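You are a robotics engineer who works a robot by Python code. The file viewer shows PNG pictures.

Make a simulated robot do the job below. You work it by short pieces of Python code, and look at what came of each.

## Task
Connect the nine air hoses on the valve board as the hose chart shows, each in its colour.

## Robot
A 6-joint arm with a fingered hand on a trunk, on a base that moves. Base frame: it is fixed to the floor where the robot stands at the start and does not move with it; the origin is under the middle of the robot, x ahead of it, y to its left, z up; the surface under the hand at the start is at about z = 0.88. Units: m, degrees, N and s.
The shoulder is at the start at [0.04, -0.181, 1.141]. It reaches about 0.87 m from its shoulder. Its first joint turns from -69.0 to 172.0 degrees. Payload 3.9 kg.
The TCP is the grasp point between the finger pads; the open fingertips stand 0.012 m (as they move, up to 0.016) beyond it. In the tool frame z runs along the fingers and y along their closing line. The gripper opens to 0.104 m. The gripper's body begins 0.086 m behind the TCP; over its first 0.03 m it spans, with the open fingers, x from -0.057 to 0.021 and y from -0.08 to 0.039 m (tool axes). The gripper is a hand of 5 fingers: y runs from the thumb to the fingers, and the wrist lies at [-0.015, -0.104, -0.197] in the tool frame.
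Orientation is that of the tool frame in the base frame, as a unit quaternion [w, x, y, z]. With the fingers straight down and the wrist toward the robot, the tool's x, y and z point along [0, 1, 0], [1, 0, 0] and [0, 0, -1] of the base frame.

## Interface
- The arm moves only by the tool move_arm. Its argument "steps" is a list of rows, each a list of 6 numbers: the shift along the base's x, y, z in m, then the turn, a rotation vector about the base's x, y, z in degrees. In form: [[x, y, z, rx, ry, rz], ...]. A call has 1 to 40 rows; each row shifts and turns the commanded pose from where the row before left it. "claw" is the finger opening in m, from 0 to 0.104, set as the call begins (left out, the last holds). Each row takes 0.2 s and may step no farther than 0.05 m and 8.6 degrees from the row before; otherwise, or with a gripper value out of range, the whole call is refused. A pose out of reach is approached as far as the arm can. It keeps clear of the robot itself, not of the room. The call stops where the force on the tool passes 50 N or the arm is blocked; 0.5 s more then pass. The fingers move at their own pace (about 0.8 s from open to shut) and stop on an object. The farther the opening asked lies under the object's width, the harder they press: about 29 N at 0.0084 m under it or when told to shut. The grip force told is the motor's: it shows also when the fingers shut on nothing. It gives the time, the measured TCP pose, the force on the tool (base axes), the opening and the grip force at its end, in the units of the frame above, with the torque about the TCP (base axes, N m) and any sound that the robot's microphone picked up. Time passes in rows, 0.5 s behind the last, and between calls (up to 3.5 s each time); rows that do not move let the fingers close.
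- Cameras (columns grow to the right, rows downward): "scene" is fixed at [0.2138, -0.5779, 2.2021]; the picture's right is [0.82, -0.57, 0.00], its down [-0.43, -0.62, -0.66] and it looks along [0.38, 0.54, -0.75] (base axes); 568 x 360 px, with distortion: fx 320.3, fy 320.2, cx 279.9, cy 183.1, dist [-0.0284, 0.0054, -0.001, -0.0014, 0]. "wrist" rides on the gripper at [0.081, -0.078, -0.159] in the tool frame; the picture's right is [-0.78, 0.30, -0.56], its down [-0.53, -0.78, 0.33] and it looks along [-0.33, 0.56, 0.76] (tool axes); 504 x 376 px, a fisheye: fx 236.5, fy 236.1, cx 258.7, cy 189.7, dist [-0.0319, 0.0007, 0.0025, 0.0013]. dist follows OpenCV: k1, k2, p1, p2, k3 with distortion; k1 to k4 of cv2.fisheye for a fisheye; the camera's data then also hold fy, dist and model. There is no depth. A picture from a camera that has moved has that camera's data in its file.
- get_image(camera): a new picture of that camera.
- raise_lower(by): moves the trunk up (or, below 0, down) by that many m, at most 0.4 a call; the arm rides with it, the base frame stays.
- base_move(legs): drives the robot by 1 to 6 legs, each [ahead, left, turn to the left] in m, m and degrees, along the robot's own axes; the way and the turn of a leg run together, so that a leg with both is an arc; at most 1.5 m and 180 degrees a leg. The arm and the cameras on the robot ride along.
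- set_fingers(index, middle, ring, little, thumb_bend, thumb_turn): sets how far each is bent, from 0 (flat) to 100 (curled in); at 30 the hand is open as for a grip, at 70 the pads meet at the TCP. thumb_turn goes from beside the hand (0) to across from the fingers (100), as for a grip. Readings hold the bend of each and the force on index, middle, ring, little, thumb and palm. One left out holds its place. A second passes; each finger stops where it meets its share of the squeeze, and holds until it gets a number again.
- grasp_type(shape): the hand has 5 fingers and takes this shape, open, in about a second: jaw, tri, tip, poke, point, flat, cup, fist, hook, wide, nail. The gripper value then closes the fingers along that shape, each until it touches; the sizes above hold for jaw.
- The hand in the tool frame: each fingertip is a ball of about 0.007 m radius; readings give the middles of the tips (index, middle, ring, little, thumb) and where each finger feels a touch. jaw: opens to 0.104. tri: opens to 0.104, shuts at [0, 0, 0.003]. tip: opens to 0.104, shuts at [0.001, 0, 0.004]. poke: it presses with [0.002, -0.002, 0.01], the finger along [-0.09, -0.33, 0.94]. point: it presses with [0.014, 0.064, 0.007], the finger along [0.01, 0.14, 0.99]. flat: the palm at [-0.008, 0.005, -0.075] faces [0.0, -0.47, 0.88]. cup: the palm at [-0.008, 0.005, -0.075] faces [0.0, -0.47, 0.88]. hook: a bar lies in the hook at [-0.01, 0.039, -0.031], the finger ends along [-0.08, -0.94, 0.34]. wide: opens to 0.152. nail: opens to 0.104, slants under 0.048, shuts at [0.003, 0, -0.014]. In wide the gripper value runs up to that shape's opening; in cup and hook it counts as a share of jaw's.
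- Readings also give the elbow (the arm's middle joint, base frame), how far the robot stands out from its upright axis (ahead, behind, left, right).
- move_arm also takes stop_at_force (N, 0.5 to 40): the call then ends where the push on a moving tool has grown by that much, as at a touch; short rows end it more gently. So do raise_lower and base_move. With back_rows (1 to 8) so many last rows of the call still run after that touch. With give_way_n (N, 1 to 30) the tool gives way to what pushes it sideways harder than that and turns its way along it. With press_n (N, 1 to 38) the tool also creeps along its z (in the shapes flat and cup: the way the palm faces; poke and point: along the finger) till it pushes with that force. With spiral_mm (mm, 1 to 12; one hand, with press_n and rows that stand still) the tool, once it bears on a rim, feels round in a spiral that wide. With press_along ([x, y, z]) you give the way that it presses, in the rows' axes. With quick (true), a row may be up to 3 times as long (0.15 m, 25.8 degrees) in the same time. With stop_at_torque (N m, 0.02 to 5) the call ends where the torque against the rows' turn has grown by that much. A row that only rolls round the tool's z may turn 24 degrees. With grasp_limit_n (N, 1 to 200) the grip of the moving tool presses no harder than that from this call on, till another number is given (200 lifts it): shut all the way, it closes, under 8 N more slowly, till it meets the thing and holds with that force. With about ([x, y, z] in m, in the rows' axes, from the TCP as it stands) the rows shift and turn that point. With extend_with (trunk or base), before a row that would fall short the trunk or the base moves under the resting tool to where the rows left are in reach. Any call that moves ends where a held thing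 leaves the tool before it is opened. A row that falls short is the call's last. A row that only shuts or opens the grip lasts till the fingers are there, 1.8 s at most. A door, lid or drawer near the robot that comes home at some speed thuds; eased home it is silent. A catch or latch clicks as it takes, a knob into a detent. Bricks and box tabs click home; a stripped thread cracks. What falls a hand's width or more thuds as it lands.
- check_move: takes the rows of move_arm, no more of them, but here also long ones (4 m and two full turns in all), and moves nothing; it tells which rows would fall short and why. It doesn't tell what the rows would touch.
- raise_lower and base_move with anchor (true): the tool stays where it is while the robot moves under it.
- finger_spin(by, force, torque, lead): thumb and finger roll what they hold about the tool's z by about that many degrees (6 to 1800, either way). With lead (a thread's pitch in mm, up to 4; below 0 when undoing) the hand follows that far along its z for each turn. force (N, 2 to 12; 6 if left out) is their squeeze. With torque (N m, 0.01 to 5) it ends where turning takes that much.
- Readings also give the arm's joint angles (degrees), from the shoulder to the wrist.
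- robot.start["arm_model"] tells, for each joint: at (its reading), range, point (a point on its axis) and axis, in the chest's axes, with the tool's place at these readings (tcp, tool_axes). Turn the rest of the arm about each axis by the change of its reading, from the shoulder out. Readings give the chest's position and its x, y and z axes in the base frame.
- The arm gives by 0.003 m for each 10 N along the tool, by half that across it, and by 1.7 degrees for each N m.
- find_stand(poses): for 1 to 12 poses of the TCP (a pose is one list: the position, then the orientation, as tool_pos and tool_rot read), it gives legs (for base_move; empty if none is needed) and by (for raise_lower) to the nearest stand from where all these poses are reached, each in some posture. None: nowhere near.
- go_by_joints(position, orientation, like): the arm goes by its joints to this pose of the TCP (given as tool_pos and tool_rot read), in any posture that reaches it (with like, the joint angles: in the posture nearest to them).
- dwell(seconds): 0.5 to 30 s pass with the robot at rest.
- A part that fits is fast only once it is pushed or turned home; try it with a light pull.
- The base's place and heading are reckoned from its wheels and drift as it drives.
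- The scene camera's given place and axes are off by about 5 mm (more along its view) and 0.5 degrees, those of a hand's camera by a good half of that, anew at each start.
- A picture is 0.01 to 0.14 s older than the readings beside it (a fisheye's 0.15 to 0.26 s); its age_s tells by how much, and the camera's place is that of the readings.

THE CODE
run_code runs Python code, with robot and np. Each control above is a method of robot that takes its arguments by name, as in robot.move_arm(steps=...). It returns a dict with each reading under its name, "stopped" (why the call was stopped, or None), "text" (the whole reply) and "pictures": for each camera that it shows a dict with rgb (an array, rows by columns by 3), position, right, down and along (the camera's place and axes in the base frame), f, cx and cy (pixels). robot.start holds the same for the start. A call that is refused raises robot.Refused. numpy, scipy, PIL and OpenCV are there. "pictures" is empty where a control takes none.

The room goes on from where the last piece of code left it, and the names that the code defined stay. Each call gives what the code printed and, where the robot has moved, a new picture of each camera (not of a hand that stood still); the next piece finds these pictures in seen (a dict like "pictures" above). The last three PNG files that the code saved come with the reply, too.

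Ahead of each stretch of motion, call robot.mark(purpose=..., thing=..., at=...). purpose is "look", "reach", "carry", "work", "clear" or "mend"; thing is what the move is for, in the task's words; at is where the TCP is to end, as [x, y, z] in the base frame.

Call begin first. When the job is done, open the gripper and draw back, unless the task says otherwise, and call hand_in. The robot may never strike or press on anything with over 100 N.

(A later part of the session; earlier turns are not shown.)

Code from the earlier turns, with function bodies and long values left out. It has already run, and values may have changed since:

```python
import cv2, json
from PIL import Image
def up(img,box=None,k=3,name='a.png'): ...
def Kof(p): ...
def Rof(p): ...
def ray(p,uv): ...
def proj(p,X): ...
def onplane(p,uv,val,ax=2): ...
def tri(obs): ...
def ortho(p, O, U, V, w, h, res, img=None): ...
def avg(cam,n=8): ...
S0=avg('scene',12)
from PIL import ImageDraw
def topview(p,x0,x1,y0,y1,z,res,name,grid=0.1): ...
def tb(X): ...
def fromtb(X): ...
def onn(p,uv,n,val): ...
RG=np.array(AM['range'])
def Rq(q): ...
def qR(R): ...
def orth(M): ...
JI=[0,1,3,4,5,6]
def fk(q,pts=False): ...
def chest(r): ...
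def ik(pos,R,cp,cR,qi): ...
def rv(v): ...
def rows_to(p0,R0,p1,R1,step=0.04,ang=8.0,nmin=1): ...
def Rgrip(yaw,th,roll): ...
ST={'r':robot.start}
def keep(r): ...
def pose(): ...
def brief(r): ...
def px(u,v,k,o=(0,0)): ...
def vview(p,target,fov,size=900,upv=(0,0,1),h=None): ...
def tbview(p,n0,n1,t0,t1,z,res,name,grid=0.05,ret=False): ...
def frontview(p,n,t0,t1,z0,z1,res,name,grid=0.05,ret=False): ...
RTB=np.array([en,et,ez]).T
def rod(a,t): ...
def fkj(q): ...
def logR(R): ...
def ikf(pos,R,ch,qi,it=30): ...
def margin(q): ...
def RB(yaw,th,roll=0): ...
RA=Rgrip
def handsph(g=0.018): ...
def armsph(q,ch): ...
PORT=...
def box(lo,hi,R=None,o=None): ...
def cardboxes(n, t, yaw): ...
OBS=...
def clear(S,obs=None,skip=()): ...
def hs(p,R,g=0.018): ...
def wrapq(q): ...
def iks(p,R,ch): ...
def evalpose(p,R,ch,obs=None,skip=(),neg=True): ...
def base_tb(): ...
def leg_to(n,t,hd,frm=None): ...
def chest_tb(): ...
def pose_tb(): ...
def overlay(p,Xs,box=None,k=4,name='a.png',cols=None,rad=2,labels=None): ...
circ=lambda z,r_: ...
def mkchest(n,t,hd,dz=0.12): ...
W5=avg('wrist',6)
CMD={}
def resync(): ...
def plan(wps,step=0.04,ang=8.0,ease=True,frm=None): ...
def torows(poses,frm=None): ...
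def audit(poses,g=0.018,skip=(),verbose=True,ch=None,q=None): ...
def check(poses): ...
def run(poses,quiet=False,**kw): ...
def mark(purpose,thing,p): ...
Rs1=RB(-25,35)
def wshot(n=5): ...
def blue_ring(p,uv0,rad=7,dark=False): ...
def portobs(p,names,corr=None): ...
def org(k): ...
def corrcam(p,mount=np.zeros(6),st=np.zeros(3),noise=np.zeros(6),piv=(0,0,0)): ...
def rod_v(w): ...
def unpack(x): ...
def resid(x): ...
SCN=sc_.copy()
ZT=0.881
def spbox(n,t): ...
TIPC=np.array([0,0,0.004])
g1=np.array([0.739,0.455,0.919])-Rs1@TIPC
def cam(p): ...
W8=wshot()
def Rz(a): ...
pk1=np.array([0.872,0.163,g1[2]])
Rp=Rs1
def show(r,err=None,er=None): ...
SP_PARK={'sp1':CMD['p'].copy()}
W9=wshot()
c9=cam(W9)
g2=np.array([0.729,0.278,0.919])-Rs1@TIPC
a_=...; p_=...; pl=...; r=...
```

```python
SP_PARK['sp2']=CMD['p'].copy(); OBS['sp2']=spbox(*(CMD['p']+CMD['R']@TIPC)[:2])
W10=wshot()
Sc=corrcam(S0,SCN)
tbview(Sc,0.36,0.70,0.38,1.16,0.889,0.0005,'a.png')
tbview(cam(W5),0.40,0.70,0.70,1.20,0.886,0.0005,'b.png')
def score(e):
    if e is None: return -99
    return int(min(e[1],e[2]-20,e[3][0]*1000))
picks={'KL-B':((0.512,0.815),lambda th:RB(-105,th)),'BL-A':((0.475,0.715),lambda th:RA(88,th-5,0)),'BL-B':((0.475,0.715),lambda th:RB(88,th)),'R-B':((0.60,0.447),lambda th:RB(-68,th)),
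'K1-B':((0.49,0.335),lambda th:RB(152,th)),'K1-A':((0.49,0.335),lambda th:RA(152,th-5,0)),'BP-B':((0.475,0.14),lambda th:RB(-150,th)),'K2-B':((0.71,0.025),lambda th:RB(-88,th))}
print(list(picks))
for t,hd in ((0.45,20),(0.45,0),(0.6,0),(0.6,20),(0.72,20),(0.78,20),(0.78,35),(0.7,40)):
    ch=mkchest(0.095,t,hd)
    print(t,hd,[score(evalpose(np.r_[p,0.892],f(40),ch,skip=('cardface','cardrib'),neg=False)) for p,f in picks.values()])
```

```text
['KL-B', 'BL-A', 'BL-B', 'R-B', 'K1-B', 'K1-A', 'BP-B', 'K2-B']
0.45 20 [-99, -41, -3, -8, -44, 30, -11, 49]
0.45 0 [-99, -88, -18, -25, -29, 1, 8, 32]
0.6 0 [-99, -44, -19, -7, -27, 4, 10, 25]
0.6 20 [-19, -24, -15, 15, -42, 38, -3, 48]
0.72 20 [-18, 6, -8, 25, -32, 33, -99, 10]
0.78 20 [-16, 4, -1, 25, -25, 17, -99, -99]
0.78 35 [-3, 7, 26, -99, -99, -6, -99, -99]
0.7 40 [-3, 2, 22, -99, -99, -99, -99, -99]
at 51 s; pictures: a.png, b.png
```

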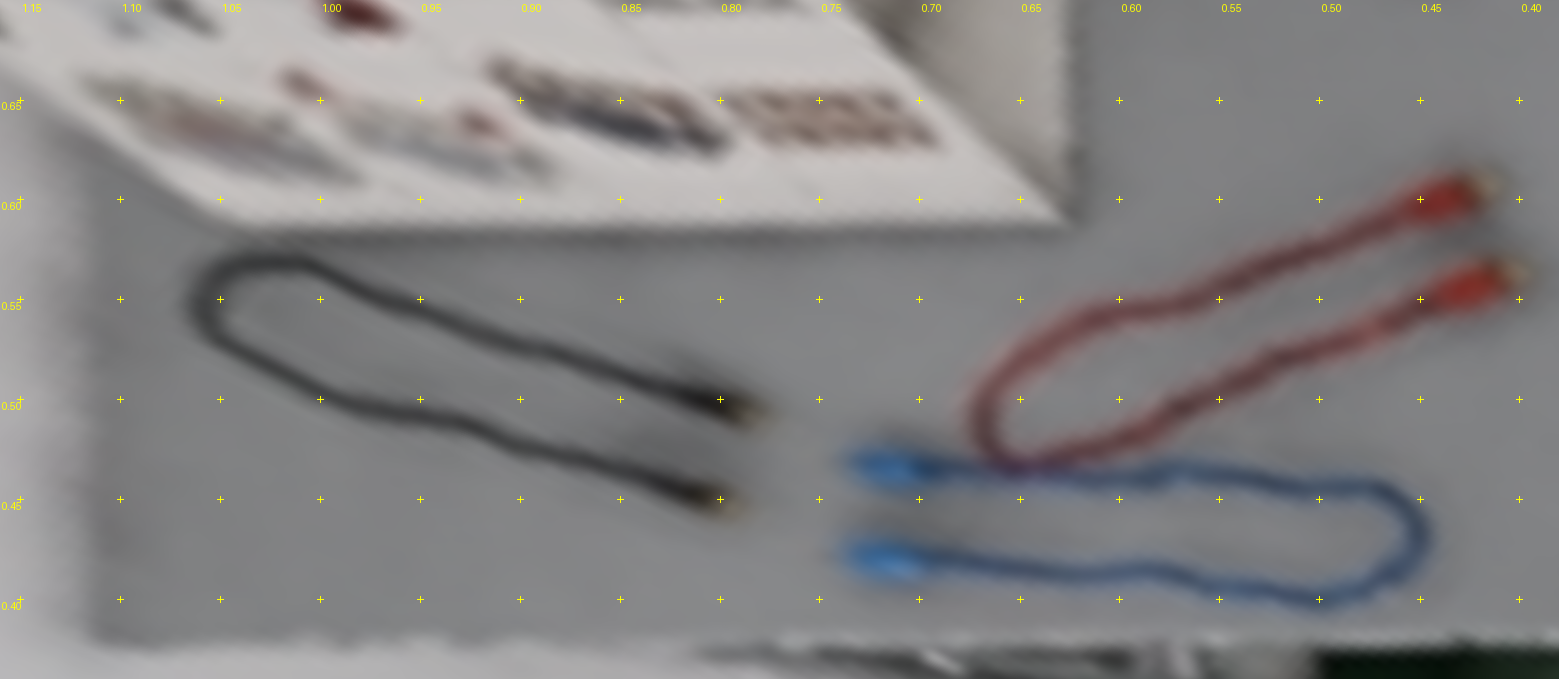

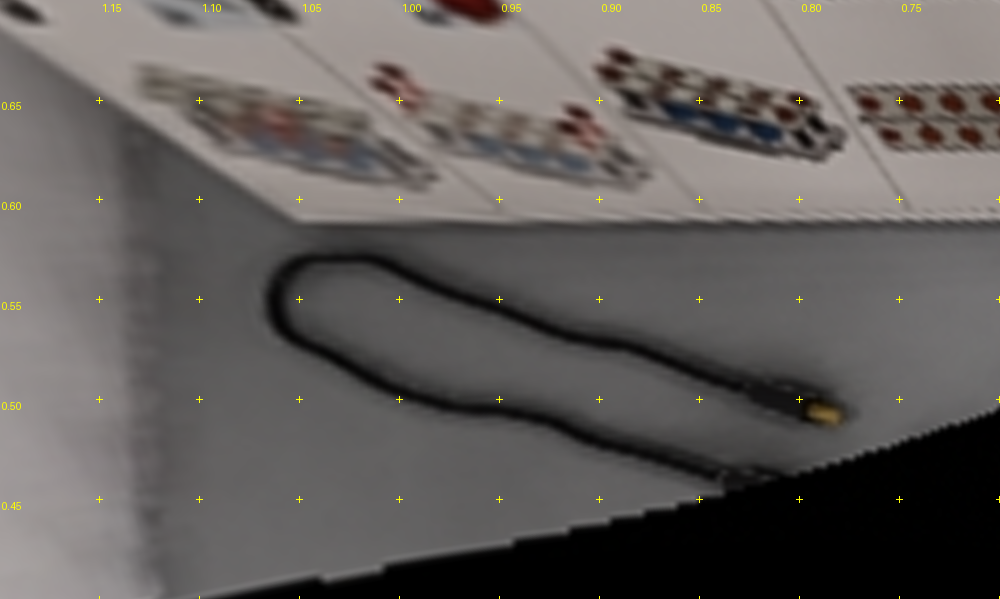

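```python
OBS['table']=box([0.382,-0.79,ZT-0.04],[1.0,1.125,ZT]); OBS['wallL']=box([-2,1.125,0],[2,1.3,3])
out=[]
for n in (-0.1,0.0,0.085):
  for t in (0.7,0.8):
    for hd in (20,35,50,65):
      for dz in (0.12,0.2):
        ch=mkchest(n,t,hd,dz)
        a1=evalpose(np.r_[0.50,0.81,0.892],RB(-106,38),ch,neg=False)
        a2=evalpose(np.array(PORT['CLAMP L'])-[0.02,0,0],RB(0,38),ch,neg=False)
        a3=evalpose(np.array(PORT['4B'])-[0.02,0,0],RB(0,38),ch,neg=False)
        if score(a1)>3: print(n,t,hd,dz,score(a1),a1[0][JI].round(0),score(a2),score(a3))
```

```text
-0.1 0.7 35 0.12 11 [ 48. -11.  36. -58. -94.  48.] -99 -99
-0.1 0.7 50 0.12 9 [  37.    3.   58.  132.  103. -137.] -99 -99
-0.1 0.7 50 0.2 12 [  39.    2.   33.  133.   90. -122.] -99 -99
-0.1 0.7 65 0.2 14 [  23.   17.   56.  148.  101. -123.] -99 -99
-0.1 0.8 20 0.12 5 [ 43. -18.  44. -64. -87.  39.] -99 -99
-0.1 0.8 35 0.12 18 [ 34.  -4.  63. -54. -95.  34.] -99 -99
-0.1 0.8 35 0.2 19 [ 35.  -3.  40. -54. -84.  49.] -99 -99
-0.1 0.8 50 0.12 4 [  23.   13.   78.  140.  107. -143.] -99 -99
-0.1 0.8 50 0.2 20 [ 22.  10.  60. -40. -94.  48.] -99 -99
-0.1 0.8 65 0.2 9 [   5.   27.   76.  -20. -105.   57.] -99 -99
0.0 0.7 35 0.2 5 [ 31. -18.  42. -64. -92.  56.] -99 19
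0.0 0.7 50 0.12 5 [  25.   -6.   78.  -58. -110.   39.] 31 38
0.0 0.7 50 0.2 14 [  23.   -6.   60.  126.  101. -127.] 19 -27
0.0 0.8 35 0.12 9 [ 20. -14.  83. -65. -99.  29.] -99 32
0.0 0.8 35 0.2 11 [ 17. -11.  67. -61. -92.  43.] -99 -99
0.0 0.8 50 0.2 12 [   9.    2.   80.  -48. -102.   46.] -99 15
0.085 0.7 50 0.12 4 [  16.  -18.   88.  -70. -110.   37.] -99 -99
0.085 0.7 50 0.2 8 [  13.  -15.   73.  -63. -104.   52.] -99 21
0.085 0.8 50 0.12 4 [   4.   -9.  106.  -64. -111.   31.] -99 -99
0.085 0.8 50 0.2 11 [  -1.   -8.   91.  -58. -103.   45.] 18 -99
at 51 s; pictures: none, as the robot has not moved
```

```python
for k in ('3B','3A','4B','CLAMP L'):
  for th in (38,45):
    print(k,th,[(roll,[clear(hs(np.array(PORT[k])-[d,0,0],RB(0,th,roll),0.022),skip=('valves','cylR'))[:3] for d in (0.02,0.06)]) for roll in (0,20,40)])
for st_ in ((0.0,0.72,42),(0.0,0.75,40),(-0.03,0.76,35),(-0.05,0.78,35),(0.085,0.70,20),(0.085,0.62,20)):
    ch=mkchest(*st_,0.12)
    E=[evalpose(np.r_[0.50,0.81,0.892],RB(-106,38),ch,neg=False),evalpose(np.r_[0.455,0.82,0.892],RB(-106,38),ch,neg=False),evalpose(np.r_[0.50,0.81,0.96],RB(-106,38),ch,neg=False),evalpose(np.array(PORT['CLAMP L'])-[0.02,0,0],RB(0,38),ch),evalpose(np.array(PORT['3B'])-[0.02,0,0],RB(0,38,20),ch)]
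    print(st_,[(score(e),None if e is None else e[0][JI].round(0).astype(int).tolist()) for e in E])
```

```text
3B 38 [(0, [(0.041, 'cardrib', 2), (0.017, 'cardface', 3)]), (20, [(0.044, 'table', 4), (0.026, 'cardface', 3)]), (40, [(0.038, 'table', 4), (0.038, 'table', 4)])]
3B 45 [(0, [(0.04, 'cardrib', 2), (0.013, 'cardface', 15)]), (20, [(0.044, 'table', 4), (0.022, 'cardface', 3)]), (40, [(0.026, 'table', 20), (0.026, 'table', 20)])]
3A 38 [(0, [(0.018, 'reg', 10), (-0.004, 'cardface', 3)]), (20, [(0.015, 'reg', 10), (0.014, 'cardface', 3)]), (40, [(0.02, 'reg', 10), (0.035, 'cardface', 2)])]
3A 45 [(0, [(0.023, 'reg', 10), (-0.006, 'cardface', 3)]), (20, [(0.02, 'reg', 10), (0.011, 'cardface', 3)]), (40, [(0.024, 'reg', 10), (0.031, 'cardface', 3)])]
4B 38 [(0, [(0.045, 'reg', 14), (0.044, 'cardface', 3)]), (20, [(0.044, 'table', 4), (0.044, 'table', 4)]), (40, [(0.038, 'table', 4), (0.038, 'table', 4)])]
4B 45 [(0, [(0.05, 'table', 0), (0.043, 'cardface', 3)]), (20, [(0.044, 'table', 4), (0.044, 'table', 4)]), (40, [(0.026, 'table', 20), (0.026, 'table', 20)])]
CLAMP L 38 [(0, [(0.047, 'board', 10), (0.048, 'table', 0)]), (20, [(0.042, 'table', 4), (0.042, 'table', 4)]), (40, [(0.037, 'table', 4), (0.037, 'table', 4)])]
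CLAMP L 45 [(0, [(0.048, 'table', 0), (0.048, 'table', 0)]), (20, [(0.042, 'table', 4), (0.042, 'table', 4)]), (40, [(0.025, 'table', 20), (0.025, 'table', 20)])]
(0.0, 0.72, 42) [(9, [26, -13, 74, -64, -104, 37]), (3, [22, -19, 79, -70, -105, 37]), (5, [30, -14, 81, -67, -110, 27]), (34, [13, 70, 55, 107, -53, -108]), (40, [15, 63, 60, 118, -46, -106])]
(0.0, 0.75, 40) [(10, [23, -13, 79, -64, -103, 34]), (3, [19, -19, 84, -71, -103, 33]), (6, [28, -14, 85, -67, -108, 24]), (25, [24, 66, 46, 100, -61, -114]), (34, [21, 61, 55, 116, -52, -109])]
(-0.03, 0.76, 35) [(9, [28, -14, 71, -64, -99, 34]), (3, [23, -19, 77, -70, -99, 33]), (8, [32, -15, 77, -66, -104, 25]), (-99, None), (-99, None)]
(-0.05, 0.78, 35) [(12, [29, -10, 70, -60, -98, 33]), (7, [24, -16, 77, -66, -99, 32]), (10, [33, -11, 77, 117, 104, -156]), (-99, None), (-99, None)]
(0.085, 0.7, 20) [(-19, [18, -43, 65, -91, -90, 41]), (-26, [9, -50, 69, -100, -87, 43]), (-24, [20, -47, 72, -95, -93, 32]), (46, [30, 40, 76, 69, -69, -93]), (54, [29, 31, 79, 77, -59, -89])]
(0.085, 0.62, 20) [(-20, [34, -43, 39, -84, -98, 56]), (-25, [26, -48, 44, -91, -98, 56]), (-23, [34, -47, 48, -88, -102, 46]), (44, [32, 30, 81, 56, -70, -87]), (42, [32, 20, 80, 64, -60, -84])]
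at 51 s; pictures: none, as the robot has not moved
```

```python
def xf(frm,to):
    Z=Rz(to[2]-frm[2]); a_=np.array([frm[0],frm[1],0]);b_=np.array([to[0],to[1],0])
    return lambda p,R:(Z@(np.array(p)-a_)+b_,Z@R)
def audit_drive(to,p,R,q,g=0.04,skip=(),frm=None):
    b=base_tb() if frm is None else np.array(frm,float); lg=leg_to(*to,frm=b); ch0=chest_tb(); ch0=xf(base_tb(),b)(*ch0); wa=(9,);wh=(9,)
    for k in np.linspace(0,1,15):
        a_=np.radians(lg[2])*k; d=np.array(lg[:2])*k
        if abs(a_)>1e-6: d=np.array([[np.sin(a_),-(1-np.cos(a_))],[1-np.cos(a_),np.sin(a_)]])/a_@d
        bb=np.r_[b[:2]+Rz(b[2])[:2,:2]@d,b[2]+lg[2]*k]; f=xf(b,bb)
        x=clear(armsph(q,f(*ch0)),skip=skip); y=clear(hs(*f(p,R),g),skip=skip)
        if x[0]<wa[0]: wa=x+(round(k,2),)
        if y[0]<wh[0]: wh=y+(round(k,2),)
        if k==0: nmax=bb[0]
        nmax=max(nmax,bb[0])
    print('drive',np.round(lg,3),'arm',wa,'hand',wh,'max n %.3f'%nmax)
def drive(to,**kw):
    r=keep(robot.base_move(legs=[leg_to(*to)],**kw)); resync(); show(r); print('base',base_tb().round(4)); return r
STK=(0.0,0.73,43)
pre=(np.array([0.485,0.80,0.965]),RB(-92,36))
pre_here=xf(STK,base_tb())(*pre); print(pre_here[0])
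p_=CMD['p']
pl=plan([(p_+[-0.005,0,0.04],Rs1),((0.74,0.24,1.0),Rz(-25)@Rs1),pre_here],step=0.04)
a_=audit(pl,0.042); print(check(pl))
audit_drive(STK,*pre_here,a_['q'])
```

```text
[0.56749172 0.32948641 0.965     ]
rows 14 ikerr 0.000 jump 13 margin (7, 13, [20, -16, 100, -67, -101, 12]) arm (0.053, 'table', 2, 6) hand (0.01, 'sp2', 4, 0) end [20, -16, 100, -67, -101, 12]
["would fall short: row 12, 13, 14 (row 12: the arm would meet the robot's body; short by 0.023 m and 8.0 degrees; the last pose is in reach with the trunk moved by -0.25 m; with extend_with the robot looks for a place from which the rows are in reach)"]
drive [ 0.066  0.287 22.8  ] arm (0.097, 'table', 3, np.float64(0.0)) hand (0.053, 'cardface', 2, np.float64(0.57)) max n 0.093
at 51 s; pictures: scene, wrist
```

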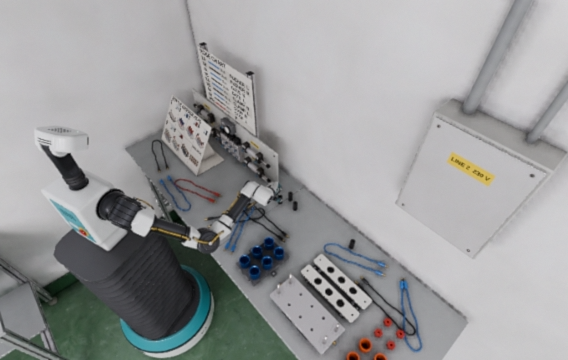

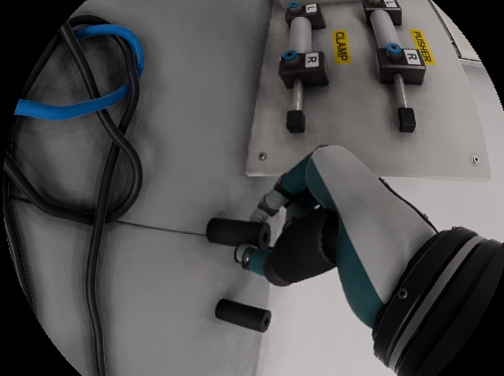

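```python
import re
def robot_frame(P):
    b=base_tb(); return (np.array(P)-[b[0],b[1],0])@Rz(b[2])
def fk_tb(q,ch=None):
    cp_,cR_=ch or chest_tb(); p,R,P,A=fkj(np.array(q,float)); return cp_+cR_@p,cR_@R,P@cR_.T+cp_
qn=np.array(ST['r']['joint angles'],float)
def probe_q(qt,n=30):
    qs=[qn+(np.array(qt,float)-qn)*k for k in np.linspace(0,1,n+1)]
    ps=[fk_tb(q)[:2] for q in qs]
    t=robot.check_move(steps=torows(ps[1:],frm=ps[0]))['text'].split('\n')[0]
    m_=re.search(r'\(row (\d+): ([^;]*)',t)
    if not m_: return None
    i=int(m_.group(1)); return qs[i][JI].round(0),robot_frame(fk_tb(qs[i])[2][2]).round(3),m_.group(2)
for J1,J2 in ((-10,-22),(5,-22),(15,-22),(25,-22),(30,-22),(35,-22),(40,-22),(0,-5),(10,-10)):
    print(J1,J2,probe_q([J1,J2,0,100,0,-80,-30]))
```

```text
-10 -22 (array([  1.,  -4.,  94.,  15., -74., -41.]), array([ 0.043, -0.159,  0.935]), "the arm would meet the robot's body")
5 -22 (array([ 10.,  -8.,  95.,  11., -75., -38.]), array([ 0.094, -0.135,  0.946]), "the arm would meet the robot's body")
15 -22 (array([ 17., -12.,  97.,   8., -76., -36.]), array([ 0.131, -0.112,  0.962]), "the arm would meet the robot's body")
25 -22 (array([ 25., -14.,  97.,   7., -77., -35.]), array([ 0.173, -0.101,  0.984]), "the arm would meet the robot's body")
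30 -22 (array([ 29., -14.,  97.,   7., -77., -35.]), array([ 0.194, -0.101,  0.997]), "the arm would meet the robot's body")
35 -22 (array([ 34., -16.,  98.,   5., -78., -34.]), array([ 0.213, -0.09 ,  1.015]), "the arm would meet the robot's body")
40 -22 (array([ 39., -18.,  99.,   3., -79., -32.]), array([ 0.232, -0.078,  1.036]), "the arm would meet the robot's body")
0 -5 (array([  2.,  -2.,  99.,   3., -79., -32.]), array([ 0.048, -0.168,  0.935]), "the arm would meet the robot's body")
10 -10 (array([ 10., -10., 100.,   0., -80., -30.]), array([ 0.095, -0.123,  0.948]), "the arm would meet the robot's body")
at 51 s; pictures: scene, wrist
```

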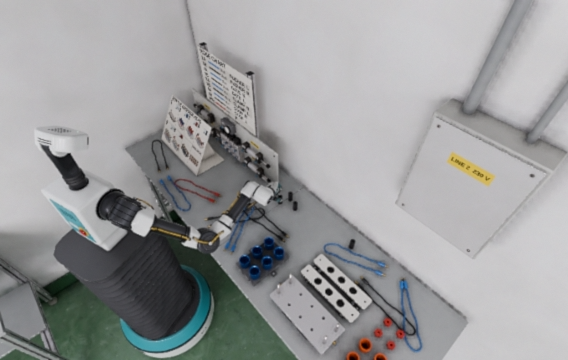

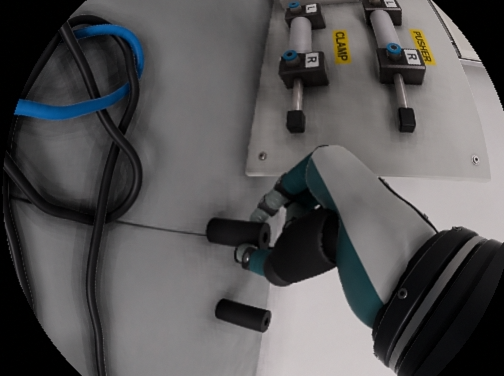

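```python
def margin(q):
    m_=float(np.minimum(q[JI]-RG[JI,0],RG[JI,1]-q[JI]).min())
    return min(m_,q[1]-np.interp(q[0],[0,10,17,28,39,50],[-1,-7,-11,-13,-17,-22]))
out=[]
for n in (-0.12,-0.06,0.0,0.04):
  for t in (0.72,0.76,0.8):
    for hd in (35,42,50,58):
        ch=mkchest(n,t,hd,0.12)
        E=[evalpose(np.r_[0.50,0.81,0.892],RB(-106,36),ch),evalpose(np.r_[0.455,0.82,0.892],RB(-106,36),ch),evalpose(np.array(PORT['CLAMP L'])-[0.02,0,0],RB(0,36),ch),evalpose(np.array(PORT['3B'])-[0.02,0,0],RB(0,36,15),ch)]
        if score(E[0])>4: print(n,t,hd,[score(e) for e in E],E[0][0][JI].round(0))
```

```text
-0.12 0.72 35 [12, 4, -99, -99] [ 48.  -9.  39. -55. -92.  46.]
-0.12 0.72 42 [16, 9, -99, -99] [ 42.  -2.  50. -51. -96.  44.]
-0.12 0.72 50 [13, 9, -99, -99] [  36.    7.   60.  -44. -101.   43.]
-0.12 0.72 58 [7, 3, -99, -99] [  29.   16.   69.  -36. -107.   44.]
-0.12 0.76 35 [12, 5, -99, -99] [ 42.  -6.  51. -54. -93.  40.]
-0.12 0.76 42 [17, 11, -99, -99] [ 37.   1.  59. -49. -97.  39.]
-0.12 0.76 50 [11, 8, -99, -99] [  31.   10.   68.  -41. -103.   40.]
-0.12 0.76 58 [5, 1, -99, -99] [  23.   21.   77.  -31. -109.   44.]
-0.12 0.8 35 [13, 7, -99, -99] [ 37.  -2.  59. -52. -93.  36.]
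-0.12 0.8 42 [16, 13, -99, -99] [ 32.   5.  67. -46. -98.  36.]
-0.12 0.8 50 [10, 6, -99, -99] [  25.   15.   76.  -37. -104.   38.]
-0.06 0.72 42 [8, 1, -99, -99] [  33.   -7.   65.  -56. -101.   40.]
-0.06 0.72 50 [7, 5, -99, -99] [  28.    2.   73.  -49. -107.   40.]
-0.06 0.76 42 [9, 3, -99, -99] [  28.   -4.   73.  -54. -102.   36.]
-0.06 0.76 50 [6, 4, -99, -99] [  23.    6.   81.  -46. -108.   38.]
-0.06 0.8 35 [5, 0, -99, -99] [ 28.  -7.  74. -57. -98.  32.]
-0.06 0.8 42 [12, 6, -99, -99] [  24.    0.   81.  -51. -103.   33.]
-0.06 0.8 50 [5, 3, -99, -99] [  18.   10.   88.  -42. -110.   37.]
0.0 0.72 50 [5, 0, 9, -6] [  22.   -5.   83.  -56. -110.   38.]
at 51 s; pictures: none, as the robot has not moved
```

```python
SK=('cardface','cardrib','cardfoot')
for st_ in ((0.085,0.72,20),):
  ch=mkchest(*st_,0.12)
  print('dir     ',list(range(-180,180,30)))
  for p in ((0.5,0.3),(0.5,0.5),(0.5,0.7),(0.62,0.3),(0.62,0.5),(0.62,0.7)):
    print(p,'B',[score(evalpose(np.r_[p,0.892],RB(d,36),ch,skip=SK)) for d in range(-180,180,30)])
    print(p,'A',[score(evalpose(np.r_[p,0.892],RA(d,33,0),ch,skip=SK)) for d in range(-180,180,30)])
  print('option A insertion, roll 0 30 60 90 120')
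  for k in ('CLAMP R','PUSHER L','4A','1B','P','AIR','STOP R','GATE R','STOP L'):
    p=np.array(PORT[k])-[0.02,0,0]
    print(k,[(score(evalpose(p,RA(0,33,ro),ch,skip=SK,neg=False)),clear(hs(p,RA(0,33,ro)),skip=SK)[0]) for ro in (0,30,60,90,120)])
```

```text
dir      [-180, -150, -120, -90, -60, -30, 0, 30, 60, 90, 120, 150]
(0.5, 0.3) B [-17, -4, 14, -99, -99, -99, -99, -99, -2, -11, -26, -25]
(0.5, 0.3) A [-5, -21, -29, -27, -16, 2, -99, -99, -99, -99, -99, 24]
(0.5, 0.5) B [-26, -7, -1, -3, 9, -99, -99, -99, 28, -2, -32, -41]
(0.5, 0.5) A [6, -22, -40, -34, -17, -5, -4, 10, -99, -99, -99, 42]
(0.5, 0.7) B [-25, -11, -24, -40, -46, -34, -5, 12, 13, -14, -38, -38]
(0.5, 0.7) A [-2, -24, -34, -30, -16, -27, -41, -43, -30, -1, 16, 23]
(0.62, 0.3) B [4, 9, 22, 39, -99, -99, -99, 25, -99, -99, -99, -99]
(0.62, 0.3) A [-99, -99, -99, -5, -3, 9, 29, -99, -99, -14, 26, -99]
(0.62, 0.5) B [-10, 1, 14, 11, 18, 23, 28, 46, 8, -18, -99, -8]
(0.62, 0.5) A [-4, -99, -99, -17, -10, 5, 9, 20, 26, 32, 50, 18]
(0.62, 0.7) B [-99, 0, -4, -11, -16, -8, 11, 29, 7, -14, -99, -99]
(0.62, 0.7) A [0, -99, -99, -99, -7, -6, -13, -16, -7, 12, 30, 18]
option A insertion, roll 0 30 60 90 120
CLAMP R [(36, 0.018), (34, 0.018), (40, 0.018), (-99, 0.012), (-99, -0.015)]
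PUSHER L [(19, 0.021), (11, 0.021), (24, 0.021), (42, 0.021), (37, 0.021)]
4A [(22, 0.021), (17, 0.021), (26, 0.021), (46, 0.021), (42, 0.021)]
1B [(11, 0.023), (16, 0.016), (25, 0.016), (33, 0.014), (-12, -0.013)]
P [(8, 0.018), (13, 0.018), (20, 0.011), (28, 0.018), (11, 0.008)]
AIR [(15, 0.013), (6, 0.013), (8, 0.013), (32, 0.013), (50, 0.013)]
STOP R [(-99, 0.019), (7, 0.019), (12, 0.019), (18, 0.012), (-13, -0.015)]
GATE R [(-7, 0.019), (6, 0.019), (15, 0.019), (21, 0.014), (25, 0.019)]
STOP L [(-99, 0.019), (-99, 0.019), (6, 0.019), (10, 0.012), (-14, -0.015)]
at 51 s; pictures: none, as the robot has not moved
```

```python
# rear bench: fit the two posts seen in the scene picture
for nm,uvs in (('far post',[(265,905),(0,690)]),('near post',[(290,1200),(0,1075)])):
    for z in (0,0.2,0.4,0.6,0.8):
        print(nm,z,[tb(onplane(Sc,px(u,v,5,(0,120)),z))[0][:2].round(3) for u,v in uvs])
STK=(-0.09,0.79,42)
ch=mkchest(*STK); print([(score(e),e[0][JI].round(0)) for e in (evalpose(np.r_[0.50,0.81,0.892],RB(-106,36),ch),evalpose(np.r_[0.455,0.82,0.892],RB(-106,36),ch))])
pre=(np.array([0.505,0.82,0.955]),RB(-102,36))
pre_here=xf(STK,base_tb())(*pre); print(pre_here[0])
pl=plan([(p_+[-0.005,0,0.04],Rs1),((0.76,0.23,0.99),Rz(-25)@Rs1),pre_here],step=0.04)
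a_=audit(pl,0.042); print(check(pl))
audit_drive(STK,*pre_here,a_['q'])
```

```text
far post 0 [array([-0.506,  1.086]), array([-0.72 ,  1.712])]
far post 0.2 [array([-0.446,  0.933]), array([-0.641,  1.502])]
far post 0.4 [array([-0.387,  0.78 ]), array([-0.563,  1.293])]
far post 0.6 [array([-0.328,  0.628]), array([-0.484,  1.083])]
far post 0.8 [array([-0.269,  0.475]), array([-0.406,  0.874])]
near post 0 [array([-0.597,  0.67 ]), array([-0.845,  1.076])]
near post 0.2 [array([-0.53 ,  0.555]), array([-0.755,  0.924])]
near post 0.4 [array([-0.462,  0.44 ]), array([-0.665,  0.772])]
near post 0.6 [array([-0.395,  0.325]), array([-0.575,  0.62 ])]
near post 0.8 [array([-0.327,  0.21 ]), array([-0.485,  0.469])]
[(14, array([  29.,    2.,   73.,  -49., -101.,   35.])), (9, array([  24.,   -3.,   80.,  -54., -103.,   34.]))]
[0.6568521  0.25979176 0.955     ]
rows 15 ikerr 0.000 jump 12 margin (10, 14, [32, 2, 81, -50, -105, 24]) arm (0.053, 'table', 2, 8) hand (0.01, 'sp2', 4, 0) end [32, 2, 81, -50, -105, 24]
['every row is in reach']
drive [1.70e-02 3.86e-01 2.18e+01] arm (0.063, 'table', 2, np.float64(0.0)) hand (0.008, 'cardface', 3, np.float64(0.57)) max n 0.093
at 51 s; pictures: scene, wrist
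```

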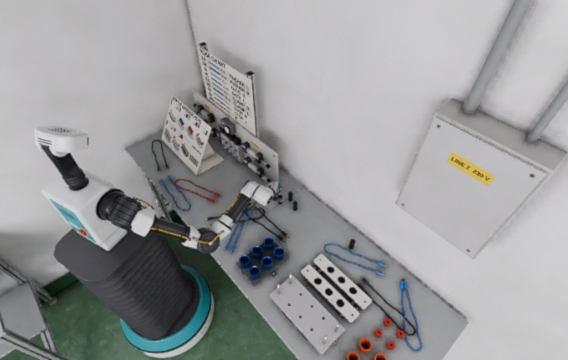

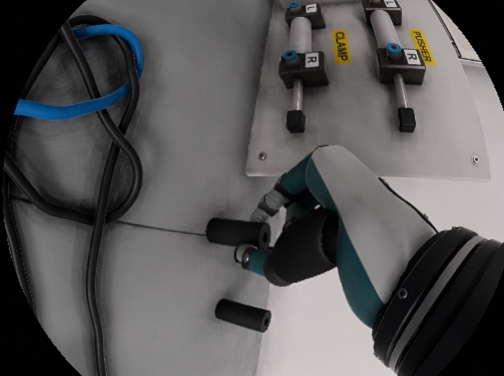

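```python
pre=(np.array([0.495,0.82,0.955]),RB(-102,36))
pre_here=xf(STK,base_tb())(*pre)
pl=plan([(p_+[-0.005,0,0.04],Rs1),((0.76,0.23,0.99),Rz(-25)@Rs1),pre_here],step=0.04)
a_=audit(pl,0.042)
mid=(-0.03,0.62,31)
audit_drive(mid,*pre_here,a_['q']); audit_drive(STK,*xf(base_tb(),mid)(*pre_here),a_['q'],frm=mid)
assert a_['m']>5
mark('clear','second loose spacer',CMD['p']+[0,0,0.04])
r=run([],hold=1,claw=0.042)
mark('reach','black hose for 3B and CLAMP L',(0.50,0.81,0.892))
r=run(pl,claw=0.038)
r=keep(robot.base_move(legs=[leg_to(*mid),leg_to(*STK,frm=mid)])); resync(); show(r); print(base_tb())
```

```text
rows 15 ikerr 0.000 jump 12 margin (10, 14, [31, 1, 83, -52, -105, 24]) arm (0.053, 'table', 2, 7) hand (0.01, 'sp2', 4, 0) end [31, 1, 83, -52, -105, 24]
drive [-0.039  0.204 10.8  ] arm (0.061, 'table', 2, np.float64(0.0)) hand (0.048, 'cardface', 20, np.float64(0.57)) max n 0.093
drive [ 0.053  0.173 11.   ] arm (0.111, 'wallL', 7, np.float64(1.0)) hand (0.048, 'cardface', 2, np.float64(0.29)) max n -0.030
t 52.4 stop: None | tcp [0.8159 0.1839 0.9224] err mm [-0.1 -0.4 -0.9] [0. 0. 0.] | F [-0.3  0.   0.6] gap 0.0403 grip 0.1 ff [0.1, 0.1, 0.0, 0.0, 0.0, 0.0]
    {'mean force': [-0.08, -0.12, 0.36]}
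t 55.8 stop: None | tcp [0.6482 0.2629 0.9538] err mm [ 0.6 -0.6 -1.2] [-0.  -0.2 -0.1] | F [-0.6 -0.9 -0.4] gap 0.0363 grip 0.0 ff [0.0, 0.0, 0.0, 0.0, 0.0, 0.1]
t 59.1 stop: None | tcp [0.4977 0.8204 0.9552] err mm None None | F [-0.6  1.   0.1] gap 0.0363 grip 0.0 ff [0.0, 0.1, 0.0, 0.0, 0.0, 0.0]
[-0.09220889  0.78505949 42.3       ]
at 59 s; pictures: scene, wrist
```

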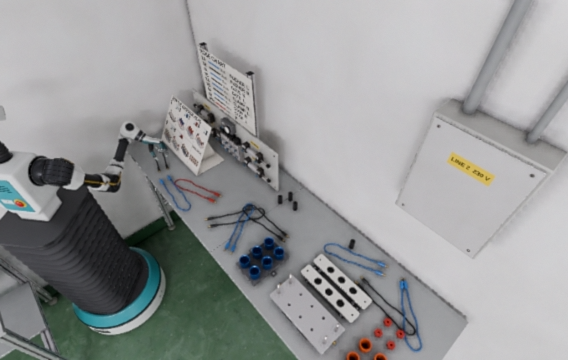

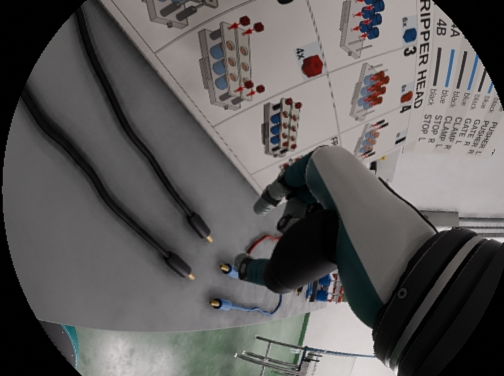

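```python
W11=wshot(); c11=cam(W11)
def zoomtb(c,n,t,z,half=0.05,res=0.000125,name=None,pts=()):
    I=tbview(c,n-half,n+half,t-half,t+half,z,res,None,grid=0.01,ret=True); d=ImageDraw.Draw(I)
    for (a_,b_) in pts:
        u=(t+half-b_)/res;v=(n+half-a_)/res; d.ellipse([u-3,v-3,u+3,v+3],outline='cyan')
    if name: I.save(name)
    return I
zoomtb(c11,0.48,0.815,0.889,0.06,name='a.png')
A=zoomtb(cam(W8),0.60,0.445,0.889,0.045);B=zoomtb(cam(W9),0.60,0.445,0.889,0.045)
Image.fromarray(np.hstack([np.array(A),np.array(B)])).save('b.png')
up(W11['rgb'],(150,190,290,320),8,'c.png')
```

```text
at 59 s; pictures: a.png, b.png, c.png
```

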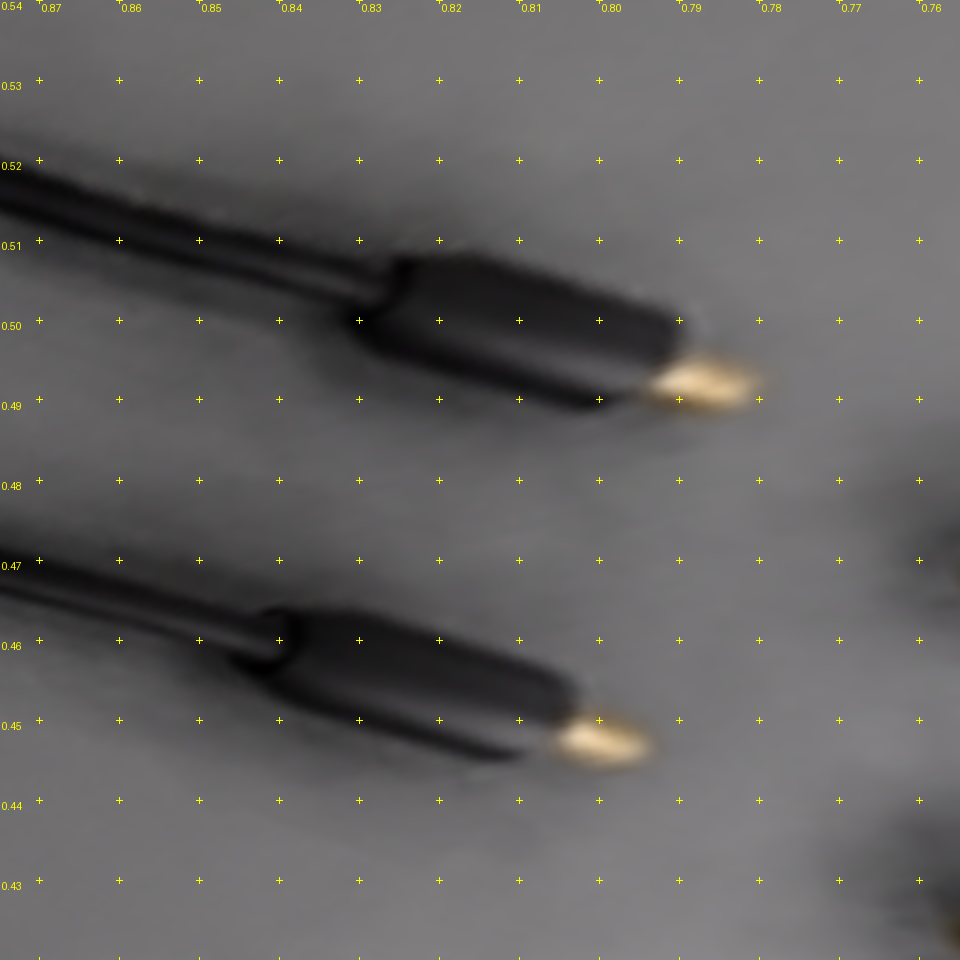

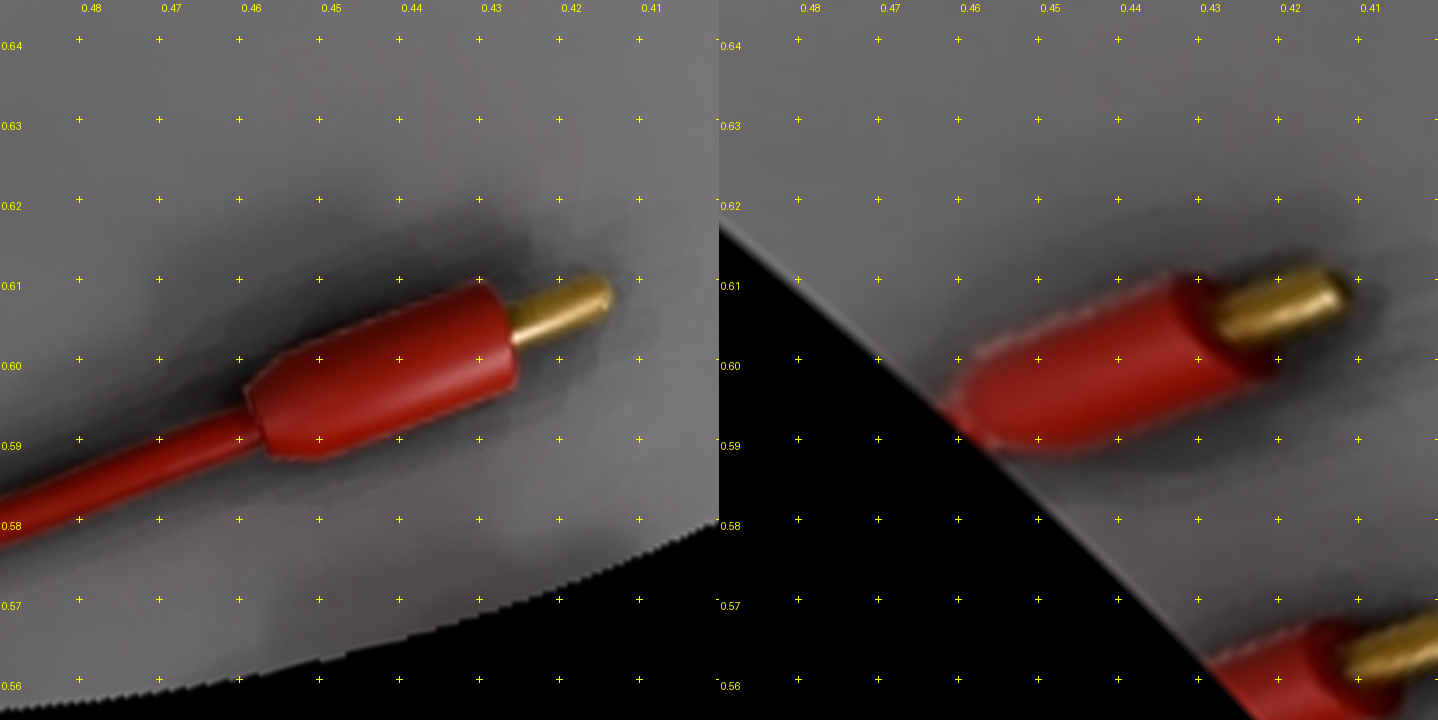

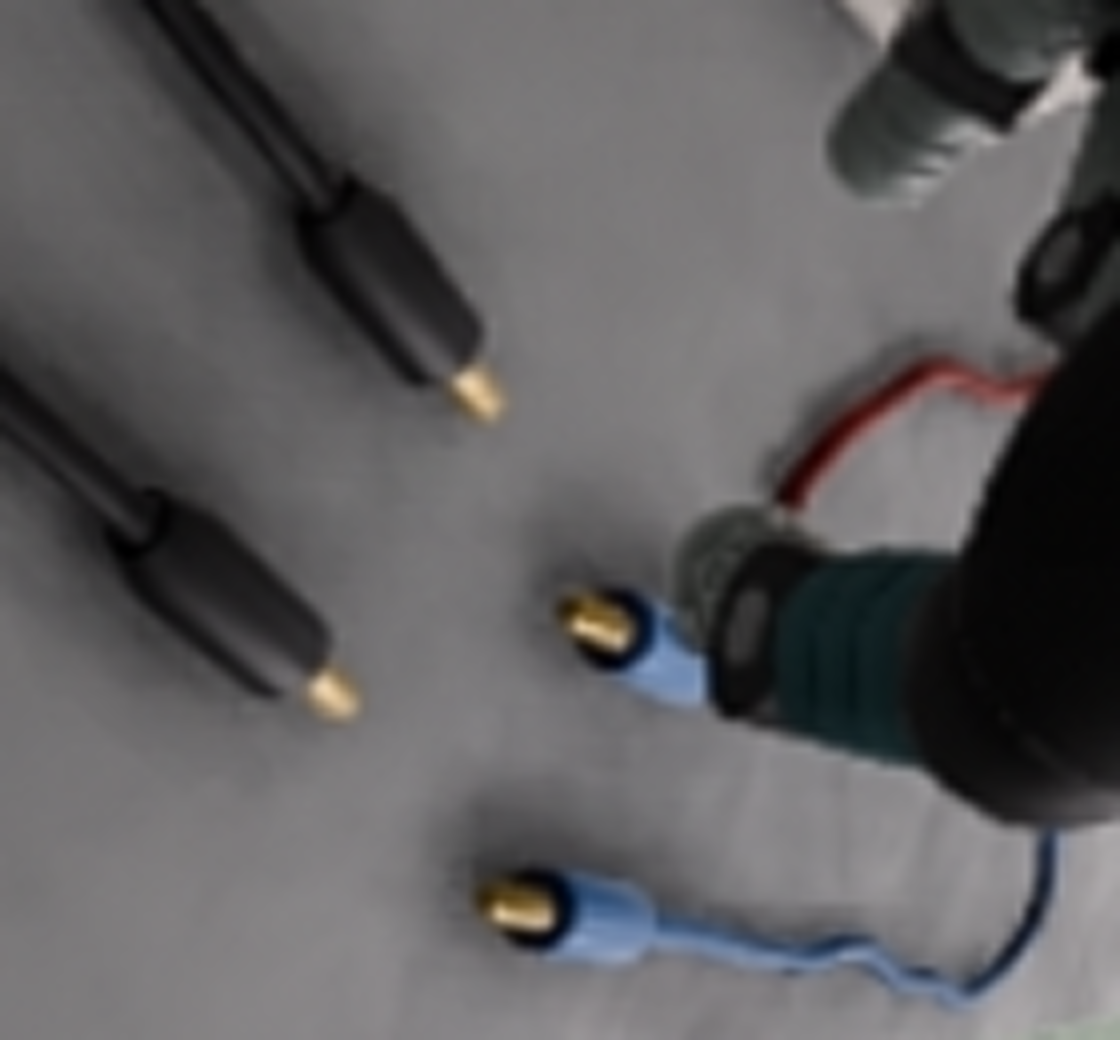

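```python
from scipy.ndimage import map_coordinates, gaussian_filter
from scipy.optimize import minimize
DIM=dict(lt=0.015,rt=0.0025,ls=0.026,rs=0.0068,lb=0.006,rb=0.0048)
def perp(a_):
    u=np.cross(a_,[0,0,1.]) if abs(a_[2])<0.9 else np.cross(a_,[1.,0,0]); u/=np.linalg.norm(u); return u,np.cross(a_,u)
AN=np.linspace(0,2*np.pi,28,endpoint=False)
def plug_hulls(c,tip,a_,D=None):
    """tip, a_ (pointing direction) in tb"""
    D=D or DIM; u,v=perp(a_); ring=np.cos(AN)[:,None]*u+np.sin(AN)[:,None]*v
    def H(prof):
        P=np.vstack([tip-a_*s_+ring*r_ for s_,r_ in prof]); uv=proj(c,fromtb(P)).astype(np.float32)
        return cv2.convexHull(uv)[:,0,:].astype(float)
    s1=D['lt'];s2=s1+D['ls'];s3=s2+D['lb']
    return H([(0,D['rt']*0.65),(0.0015,D['rt']),(s1,D['rt'])]),H([(s1,D['rs']),(s2,D['rs']),(s3,D['rb'])])
def samp(h,n):
    hh=np.vstack([h,h[:1]]); L=np.r_[0,np.cumsum(np.linalg.norm(np.diff(hh,axis=0),axis=1))]
    s_=np.linspace(0,L[-1],n,endpoint=False); f=lambda s:np.c_[np.interp(s%L[-1],L,hh[:,0]),np.interp(s%L[-1],L,hh[:,1])]
    P=f(s_);T=f(s_+0.4)-f(s_-0.4);T/=np.linalg.norm(T,axis=1,keepdims=True)+1e-9; N=np.c_[T[:,1],-T[:,0]]
    N*=np.sign(((P-h.mean(0))*N).sum(1))[:,None]; return P,N,L[-1]/n
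def inside(h,P): return np.array([cv2.pointPolygonTest(h.astype(np.float32),(float(a_),float(b_)),True) for a_,b_ in P])
def prep(c):
    if '_f' not in c:
        im=np.sqrt(c['rgb'].astype(float)/255)*255
        c['_f']=[cv2.resize(im,None,fx=4,fy=4,interpolation=cv2.INTER_CUBIC).astype(np.float32)]
    return c['_f'][0]
def look(im,P):
    m_=((P+.5)*4-.5).astype(np.float32); return cv2.remap(im,m_[:,0:1],m_[:,1:2],cv2.INTER_LINEAR)[:,0,:]
def plug_score(c,tip,a_,D=None,w=0.7,mask=None):
    im=prep(c); hb,hs_=plug_hulls(c,tip,a_,D); tot=0
    behind=(fromtb(tip)-c['position'])@fromtb(a_)>0
    for h,other,isb in ((hb,hs_,True),(hs_,hb,False)):
        P,N,ds=samp(h,40 if isb else 90)
        wt=np.ones(len(P))
        if isb==behind: wt=np.clip(0.5-inside(other,P),0,1)
        if mask is not None: wt=wt*mask(P)
        i_,o_=look(im,P-w*N),look(im,P+w*N); d=i_-o_
        if isb:
            g=np.clip((d[:,0]*0.7+d[:,1]*0.3-d[:,2]),-10,35)*2.2
        else:
            g=np.minimum(np.linalg.norm(d,axis=1)/1.7+np.abs(d[:,0]-d[:,2])*0.5,40)
        tot+=(g*wt).sum()*ds
    return tot
def dirv(yaw,pitch=0): y,p=np.radians([yaw,pitch]); return np.array([np.cos(y)*np.cos(p),np.sin(y)*np.cos(p),np.sin(p)])
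SG=0.029   # grip point behind the tip
def fit_table(c,n,t,yaw,z=None,D=None):
    z=ZT+0.007 if z is None else z
    f=lambda x,w:-plug_score(c,np.array([n+x[0]*1e-3,t+x[1]*1e-3,z])+dirv(yaw+x[2]*3)*SG,dirv(yaw+x[2]*3),D,w)
    x=np.zeros(3)
    for w in (1.6,0.7):
        s_=minimize(f,x,args=(w,),method='Nelder-Mead',options=dict(initial_simplex=x+np.vstack([np.zeros(3),np.eye(3)*w]),xatol=0.03,fatol=0.5)); x=s_.x
    return np.array([n+x[0]*1e-3,t+x[1]*1e-3,z]),yaw+x[2]*3,-s_.fun
def draw_plug(c,plugs,name,k=10,half=45,extra=()):
    cc=proj(c,fromtb(plugs[0][0]-plugs[0][1]*0.02))[0].astype(int); o=(int(np.clip(cc[0]-half,0,c['rgb'].shape[1]-2*half)),int(np.clip(cc[1]-half,0,c['rgb'].shape[0]-2*half)))
    im=c['rgb'][o[1]:o[1]+2*half,o[0]:o[0]+2*half]; im=(255*(im/255.)**0.75).astype(np.uint8)
    I=Image.fromarray(cv2.resize(im,None,fx=k,fy=k,interpolation=cv2.INTER_CUBIC)); d=ImageDraw.Draw(I)
    for tip,a_ in plugs:
        for h in plug_hulls(c,tip,a_):
            for u,v in samp(h,50)[0]:
                u=(u-o[0]+.5)*k-.5;v=(v-o[1]+.5)*k-.5; d.ellipse([u-1,v-1,u+1,v+1],fill='lime')
    for X in extra:
        u,v=proj(c,fromtb(X))[0]; u=(u-o[0]+.5)*k-.5;v=(v-o[1]+.5)*k-.5; d.line([u-6,v,u+6,v],fill='yellow'); d.line([u,v-6,u,v+6],fill='yellow')
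    if name: I.save(name)
    I.org=o;I.k=k
    return I
c8=cam(W8)
g,y,s_=fit_table(c8,0.599,0.442,-70); print(g,y,s_)
def fd(x):
    D=dict(zip(DIM,np.array(list(DIM.values()))+x[3:]*1e-3)); yy=y+x[2]*3
    return -plug_score(c8,g+[x[0]*1e-3,x[1]*1e-3,0]+dirv(yy)*SG,dirv(yy),D)
s2=minimize(fd,np.zeros(9),method='Nelder-Mead',options=dict(initial_simplex=np.vstack([np.zeros(9),np.eye(9)*0.6]),maxfev=3000)); print(s2.x.round(2),s2.fun)
A=draw_plug(c8,[(g+dirv(y)*SG,dirv(y))],None,k=7,half=55)
gA,yA,s_=fit_table(c11,0.4995,0.809,-106); print(gA,yA,s_)
gB,yB,s_=fit_table(c11,0.455,0.823,-106); print(gB,yB,s_)
B=draw_plug(c11,[(gA+dirv(yA)*SG,dirv(yA)),(gB+dirv(yB)*SG,dirv(yB))],None,k=7,half=55)
Image.fromarray(np.hstack([np.array(A),np.array(B)])).save('a.png')
```

```text
[0.59852383 0.44124254 0.888     ] -70.4005872631653 10745.53598845894
[ 0.03 -0.18  0.06  0.09  0.2  -0.03  0.02  0.21  0.1 ] -10948.553024986673
[0.49898759 0.81029528 0.888     ] -106.28542984894369 3252.361100362551
[0.45471414 0.82348595 0.888     ] -106.28917254564732 3385.0966612974285
at 59 s; pictures: a.png
```

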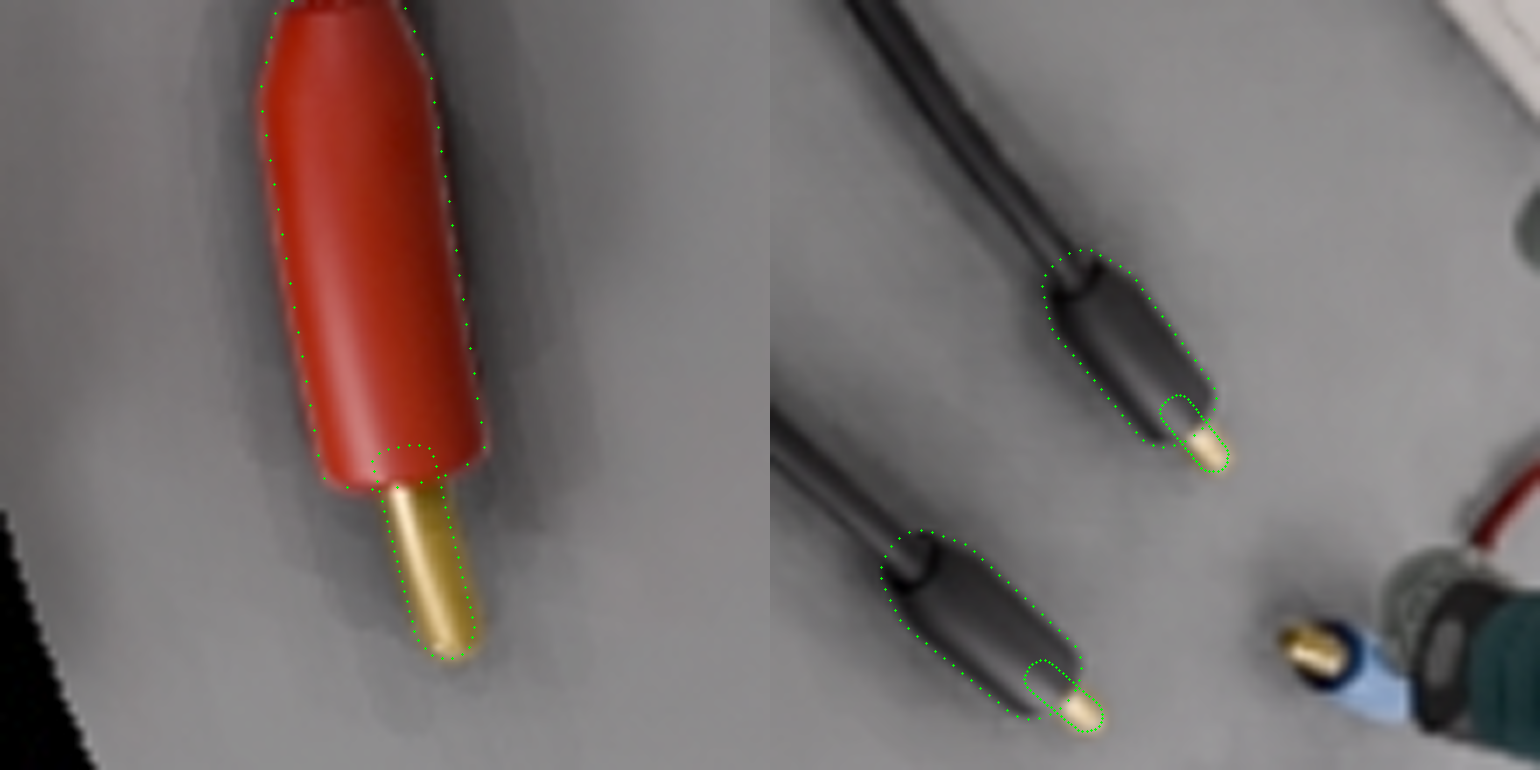

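```python
DIM.update(rt=0.0026,rs=0.0069,lb=0.0062)
TH=36
gp=gA+dirv(yA)*0.002; Rg=RB(yA,TH); pg=gp-Rg@TIPC
pl=plan([(pg+[0,0,0.03],Rg),(pg+[0,0,0.006],Rg)],step=0.025); a_=audit(pl,0.036); print(check(pl))
mark('reach','black hose for 3B and CLAMP L',pg)
r=run(pl)
r=run(plan([(pg-[0,0,0.003],Rg)],step=0.003,ease=False),stop_at_force=2.5)
print(CMD['p']+CMD['R']@TIPC,r['fingertips'])
```

```text
rows 4 ikerr 0.000 jump 4 margin (10, 0, [30, 2, 81, -50, -105, 26]) arm (0.109, 'table', 7, 3) hand (0.007, 'table', 0, 3) end [28, 2, 75, -49, -102, 34]
['every row is in reach']
t 60.3 stop: None | tcp [0.4993 0.809  0.8973] err mm [ 0.2 -1.6  0.1] [0.1 0.2 0. ] | F [ 0.2 -0.6 -0.1] gap 0.0363 grip 0.0 ff [0.0, 0.1, 0.0, 0.0, 0.0, 0.1]
t 61.8 stop: stopped in row 4: the force on the tool changed by as much as was asked; the commanded pose now lies on the ro | tcp [0.4997 0.8092 0.8923] err mm [ 0.6 -1.5  4.1] [-0.2 -0.   0. ] | F [-0.2  0.3  0.2] gap 0.0394 grip 0.0 ff [0.0, 0.0, 0.0, 0.1, 0.1, 0.0]
[0.49905388 0.806885   0.88906976] [[0.0008, 0.0265, 0.0037], [-0.0092, -0.004, -0.0472], [-0.0245, -0.0067, -0.0548], [-0.0359, -0.0078, -0.0619], [0.0001, -0.0251, 0.0024]]
at 62 s; pictures: scene, wrist
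```

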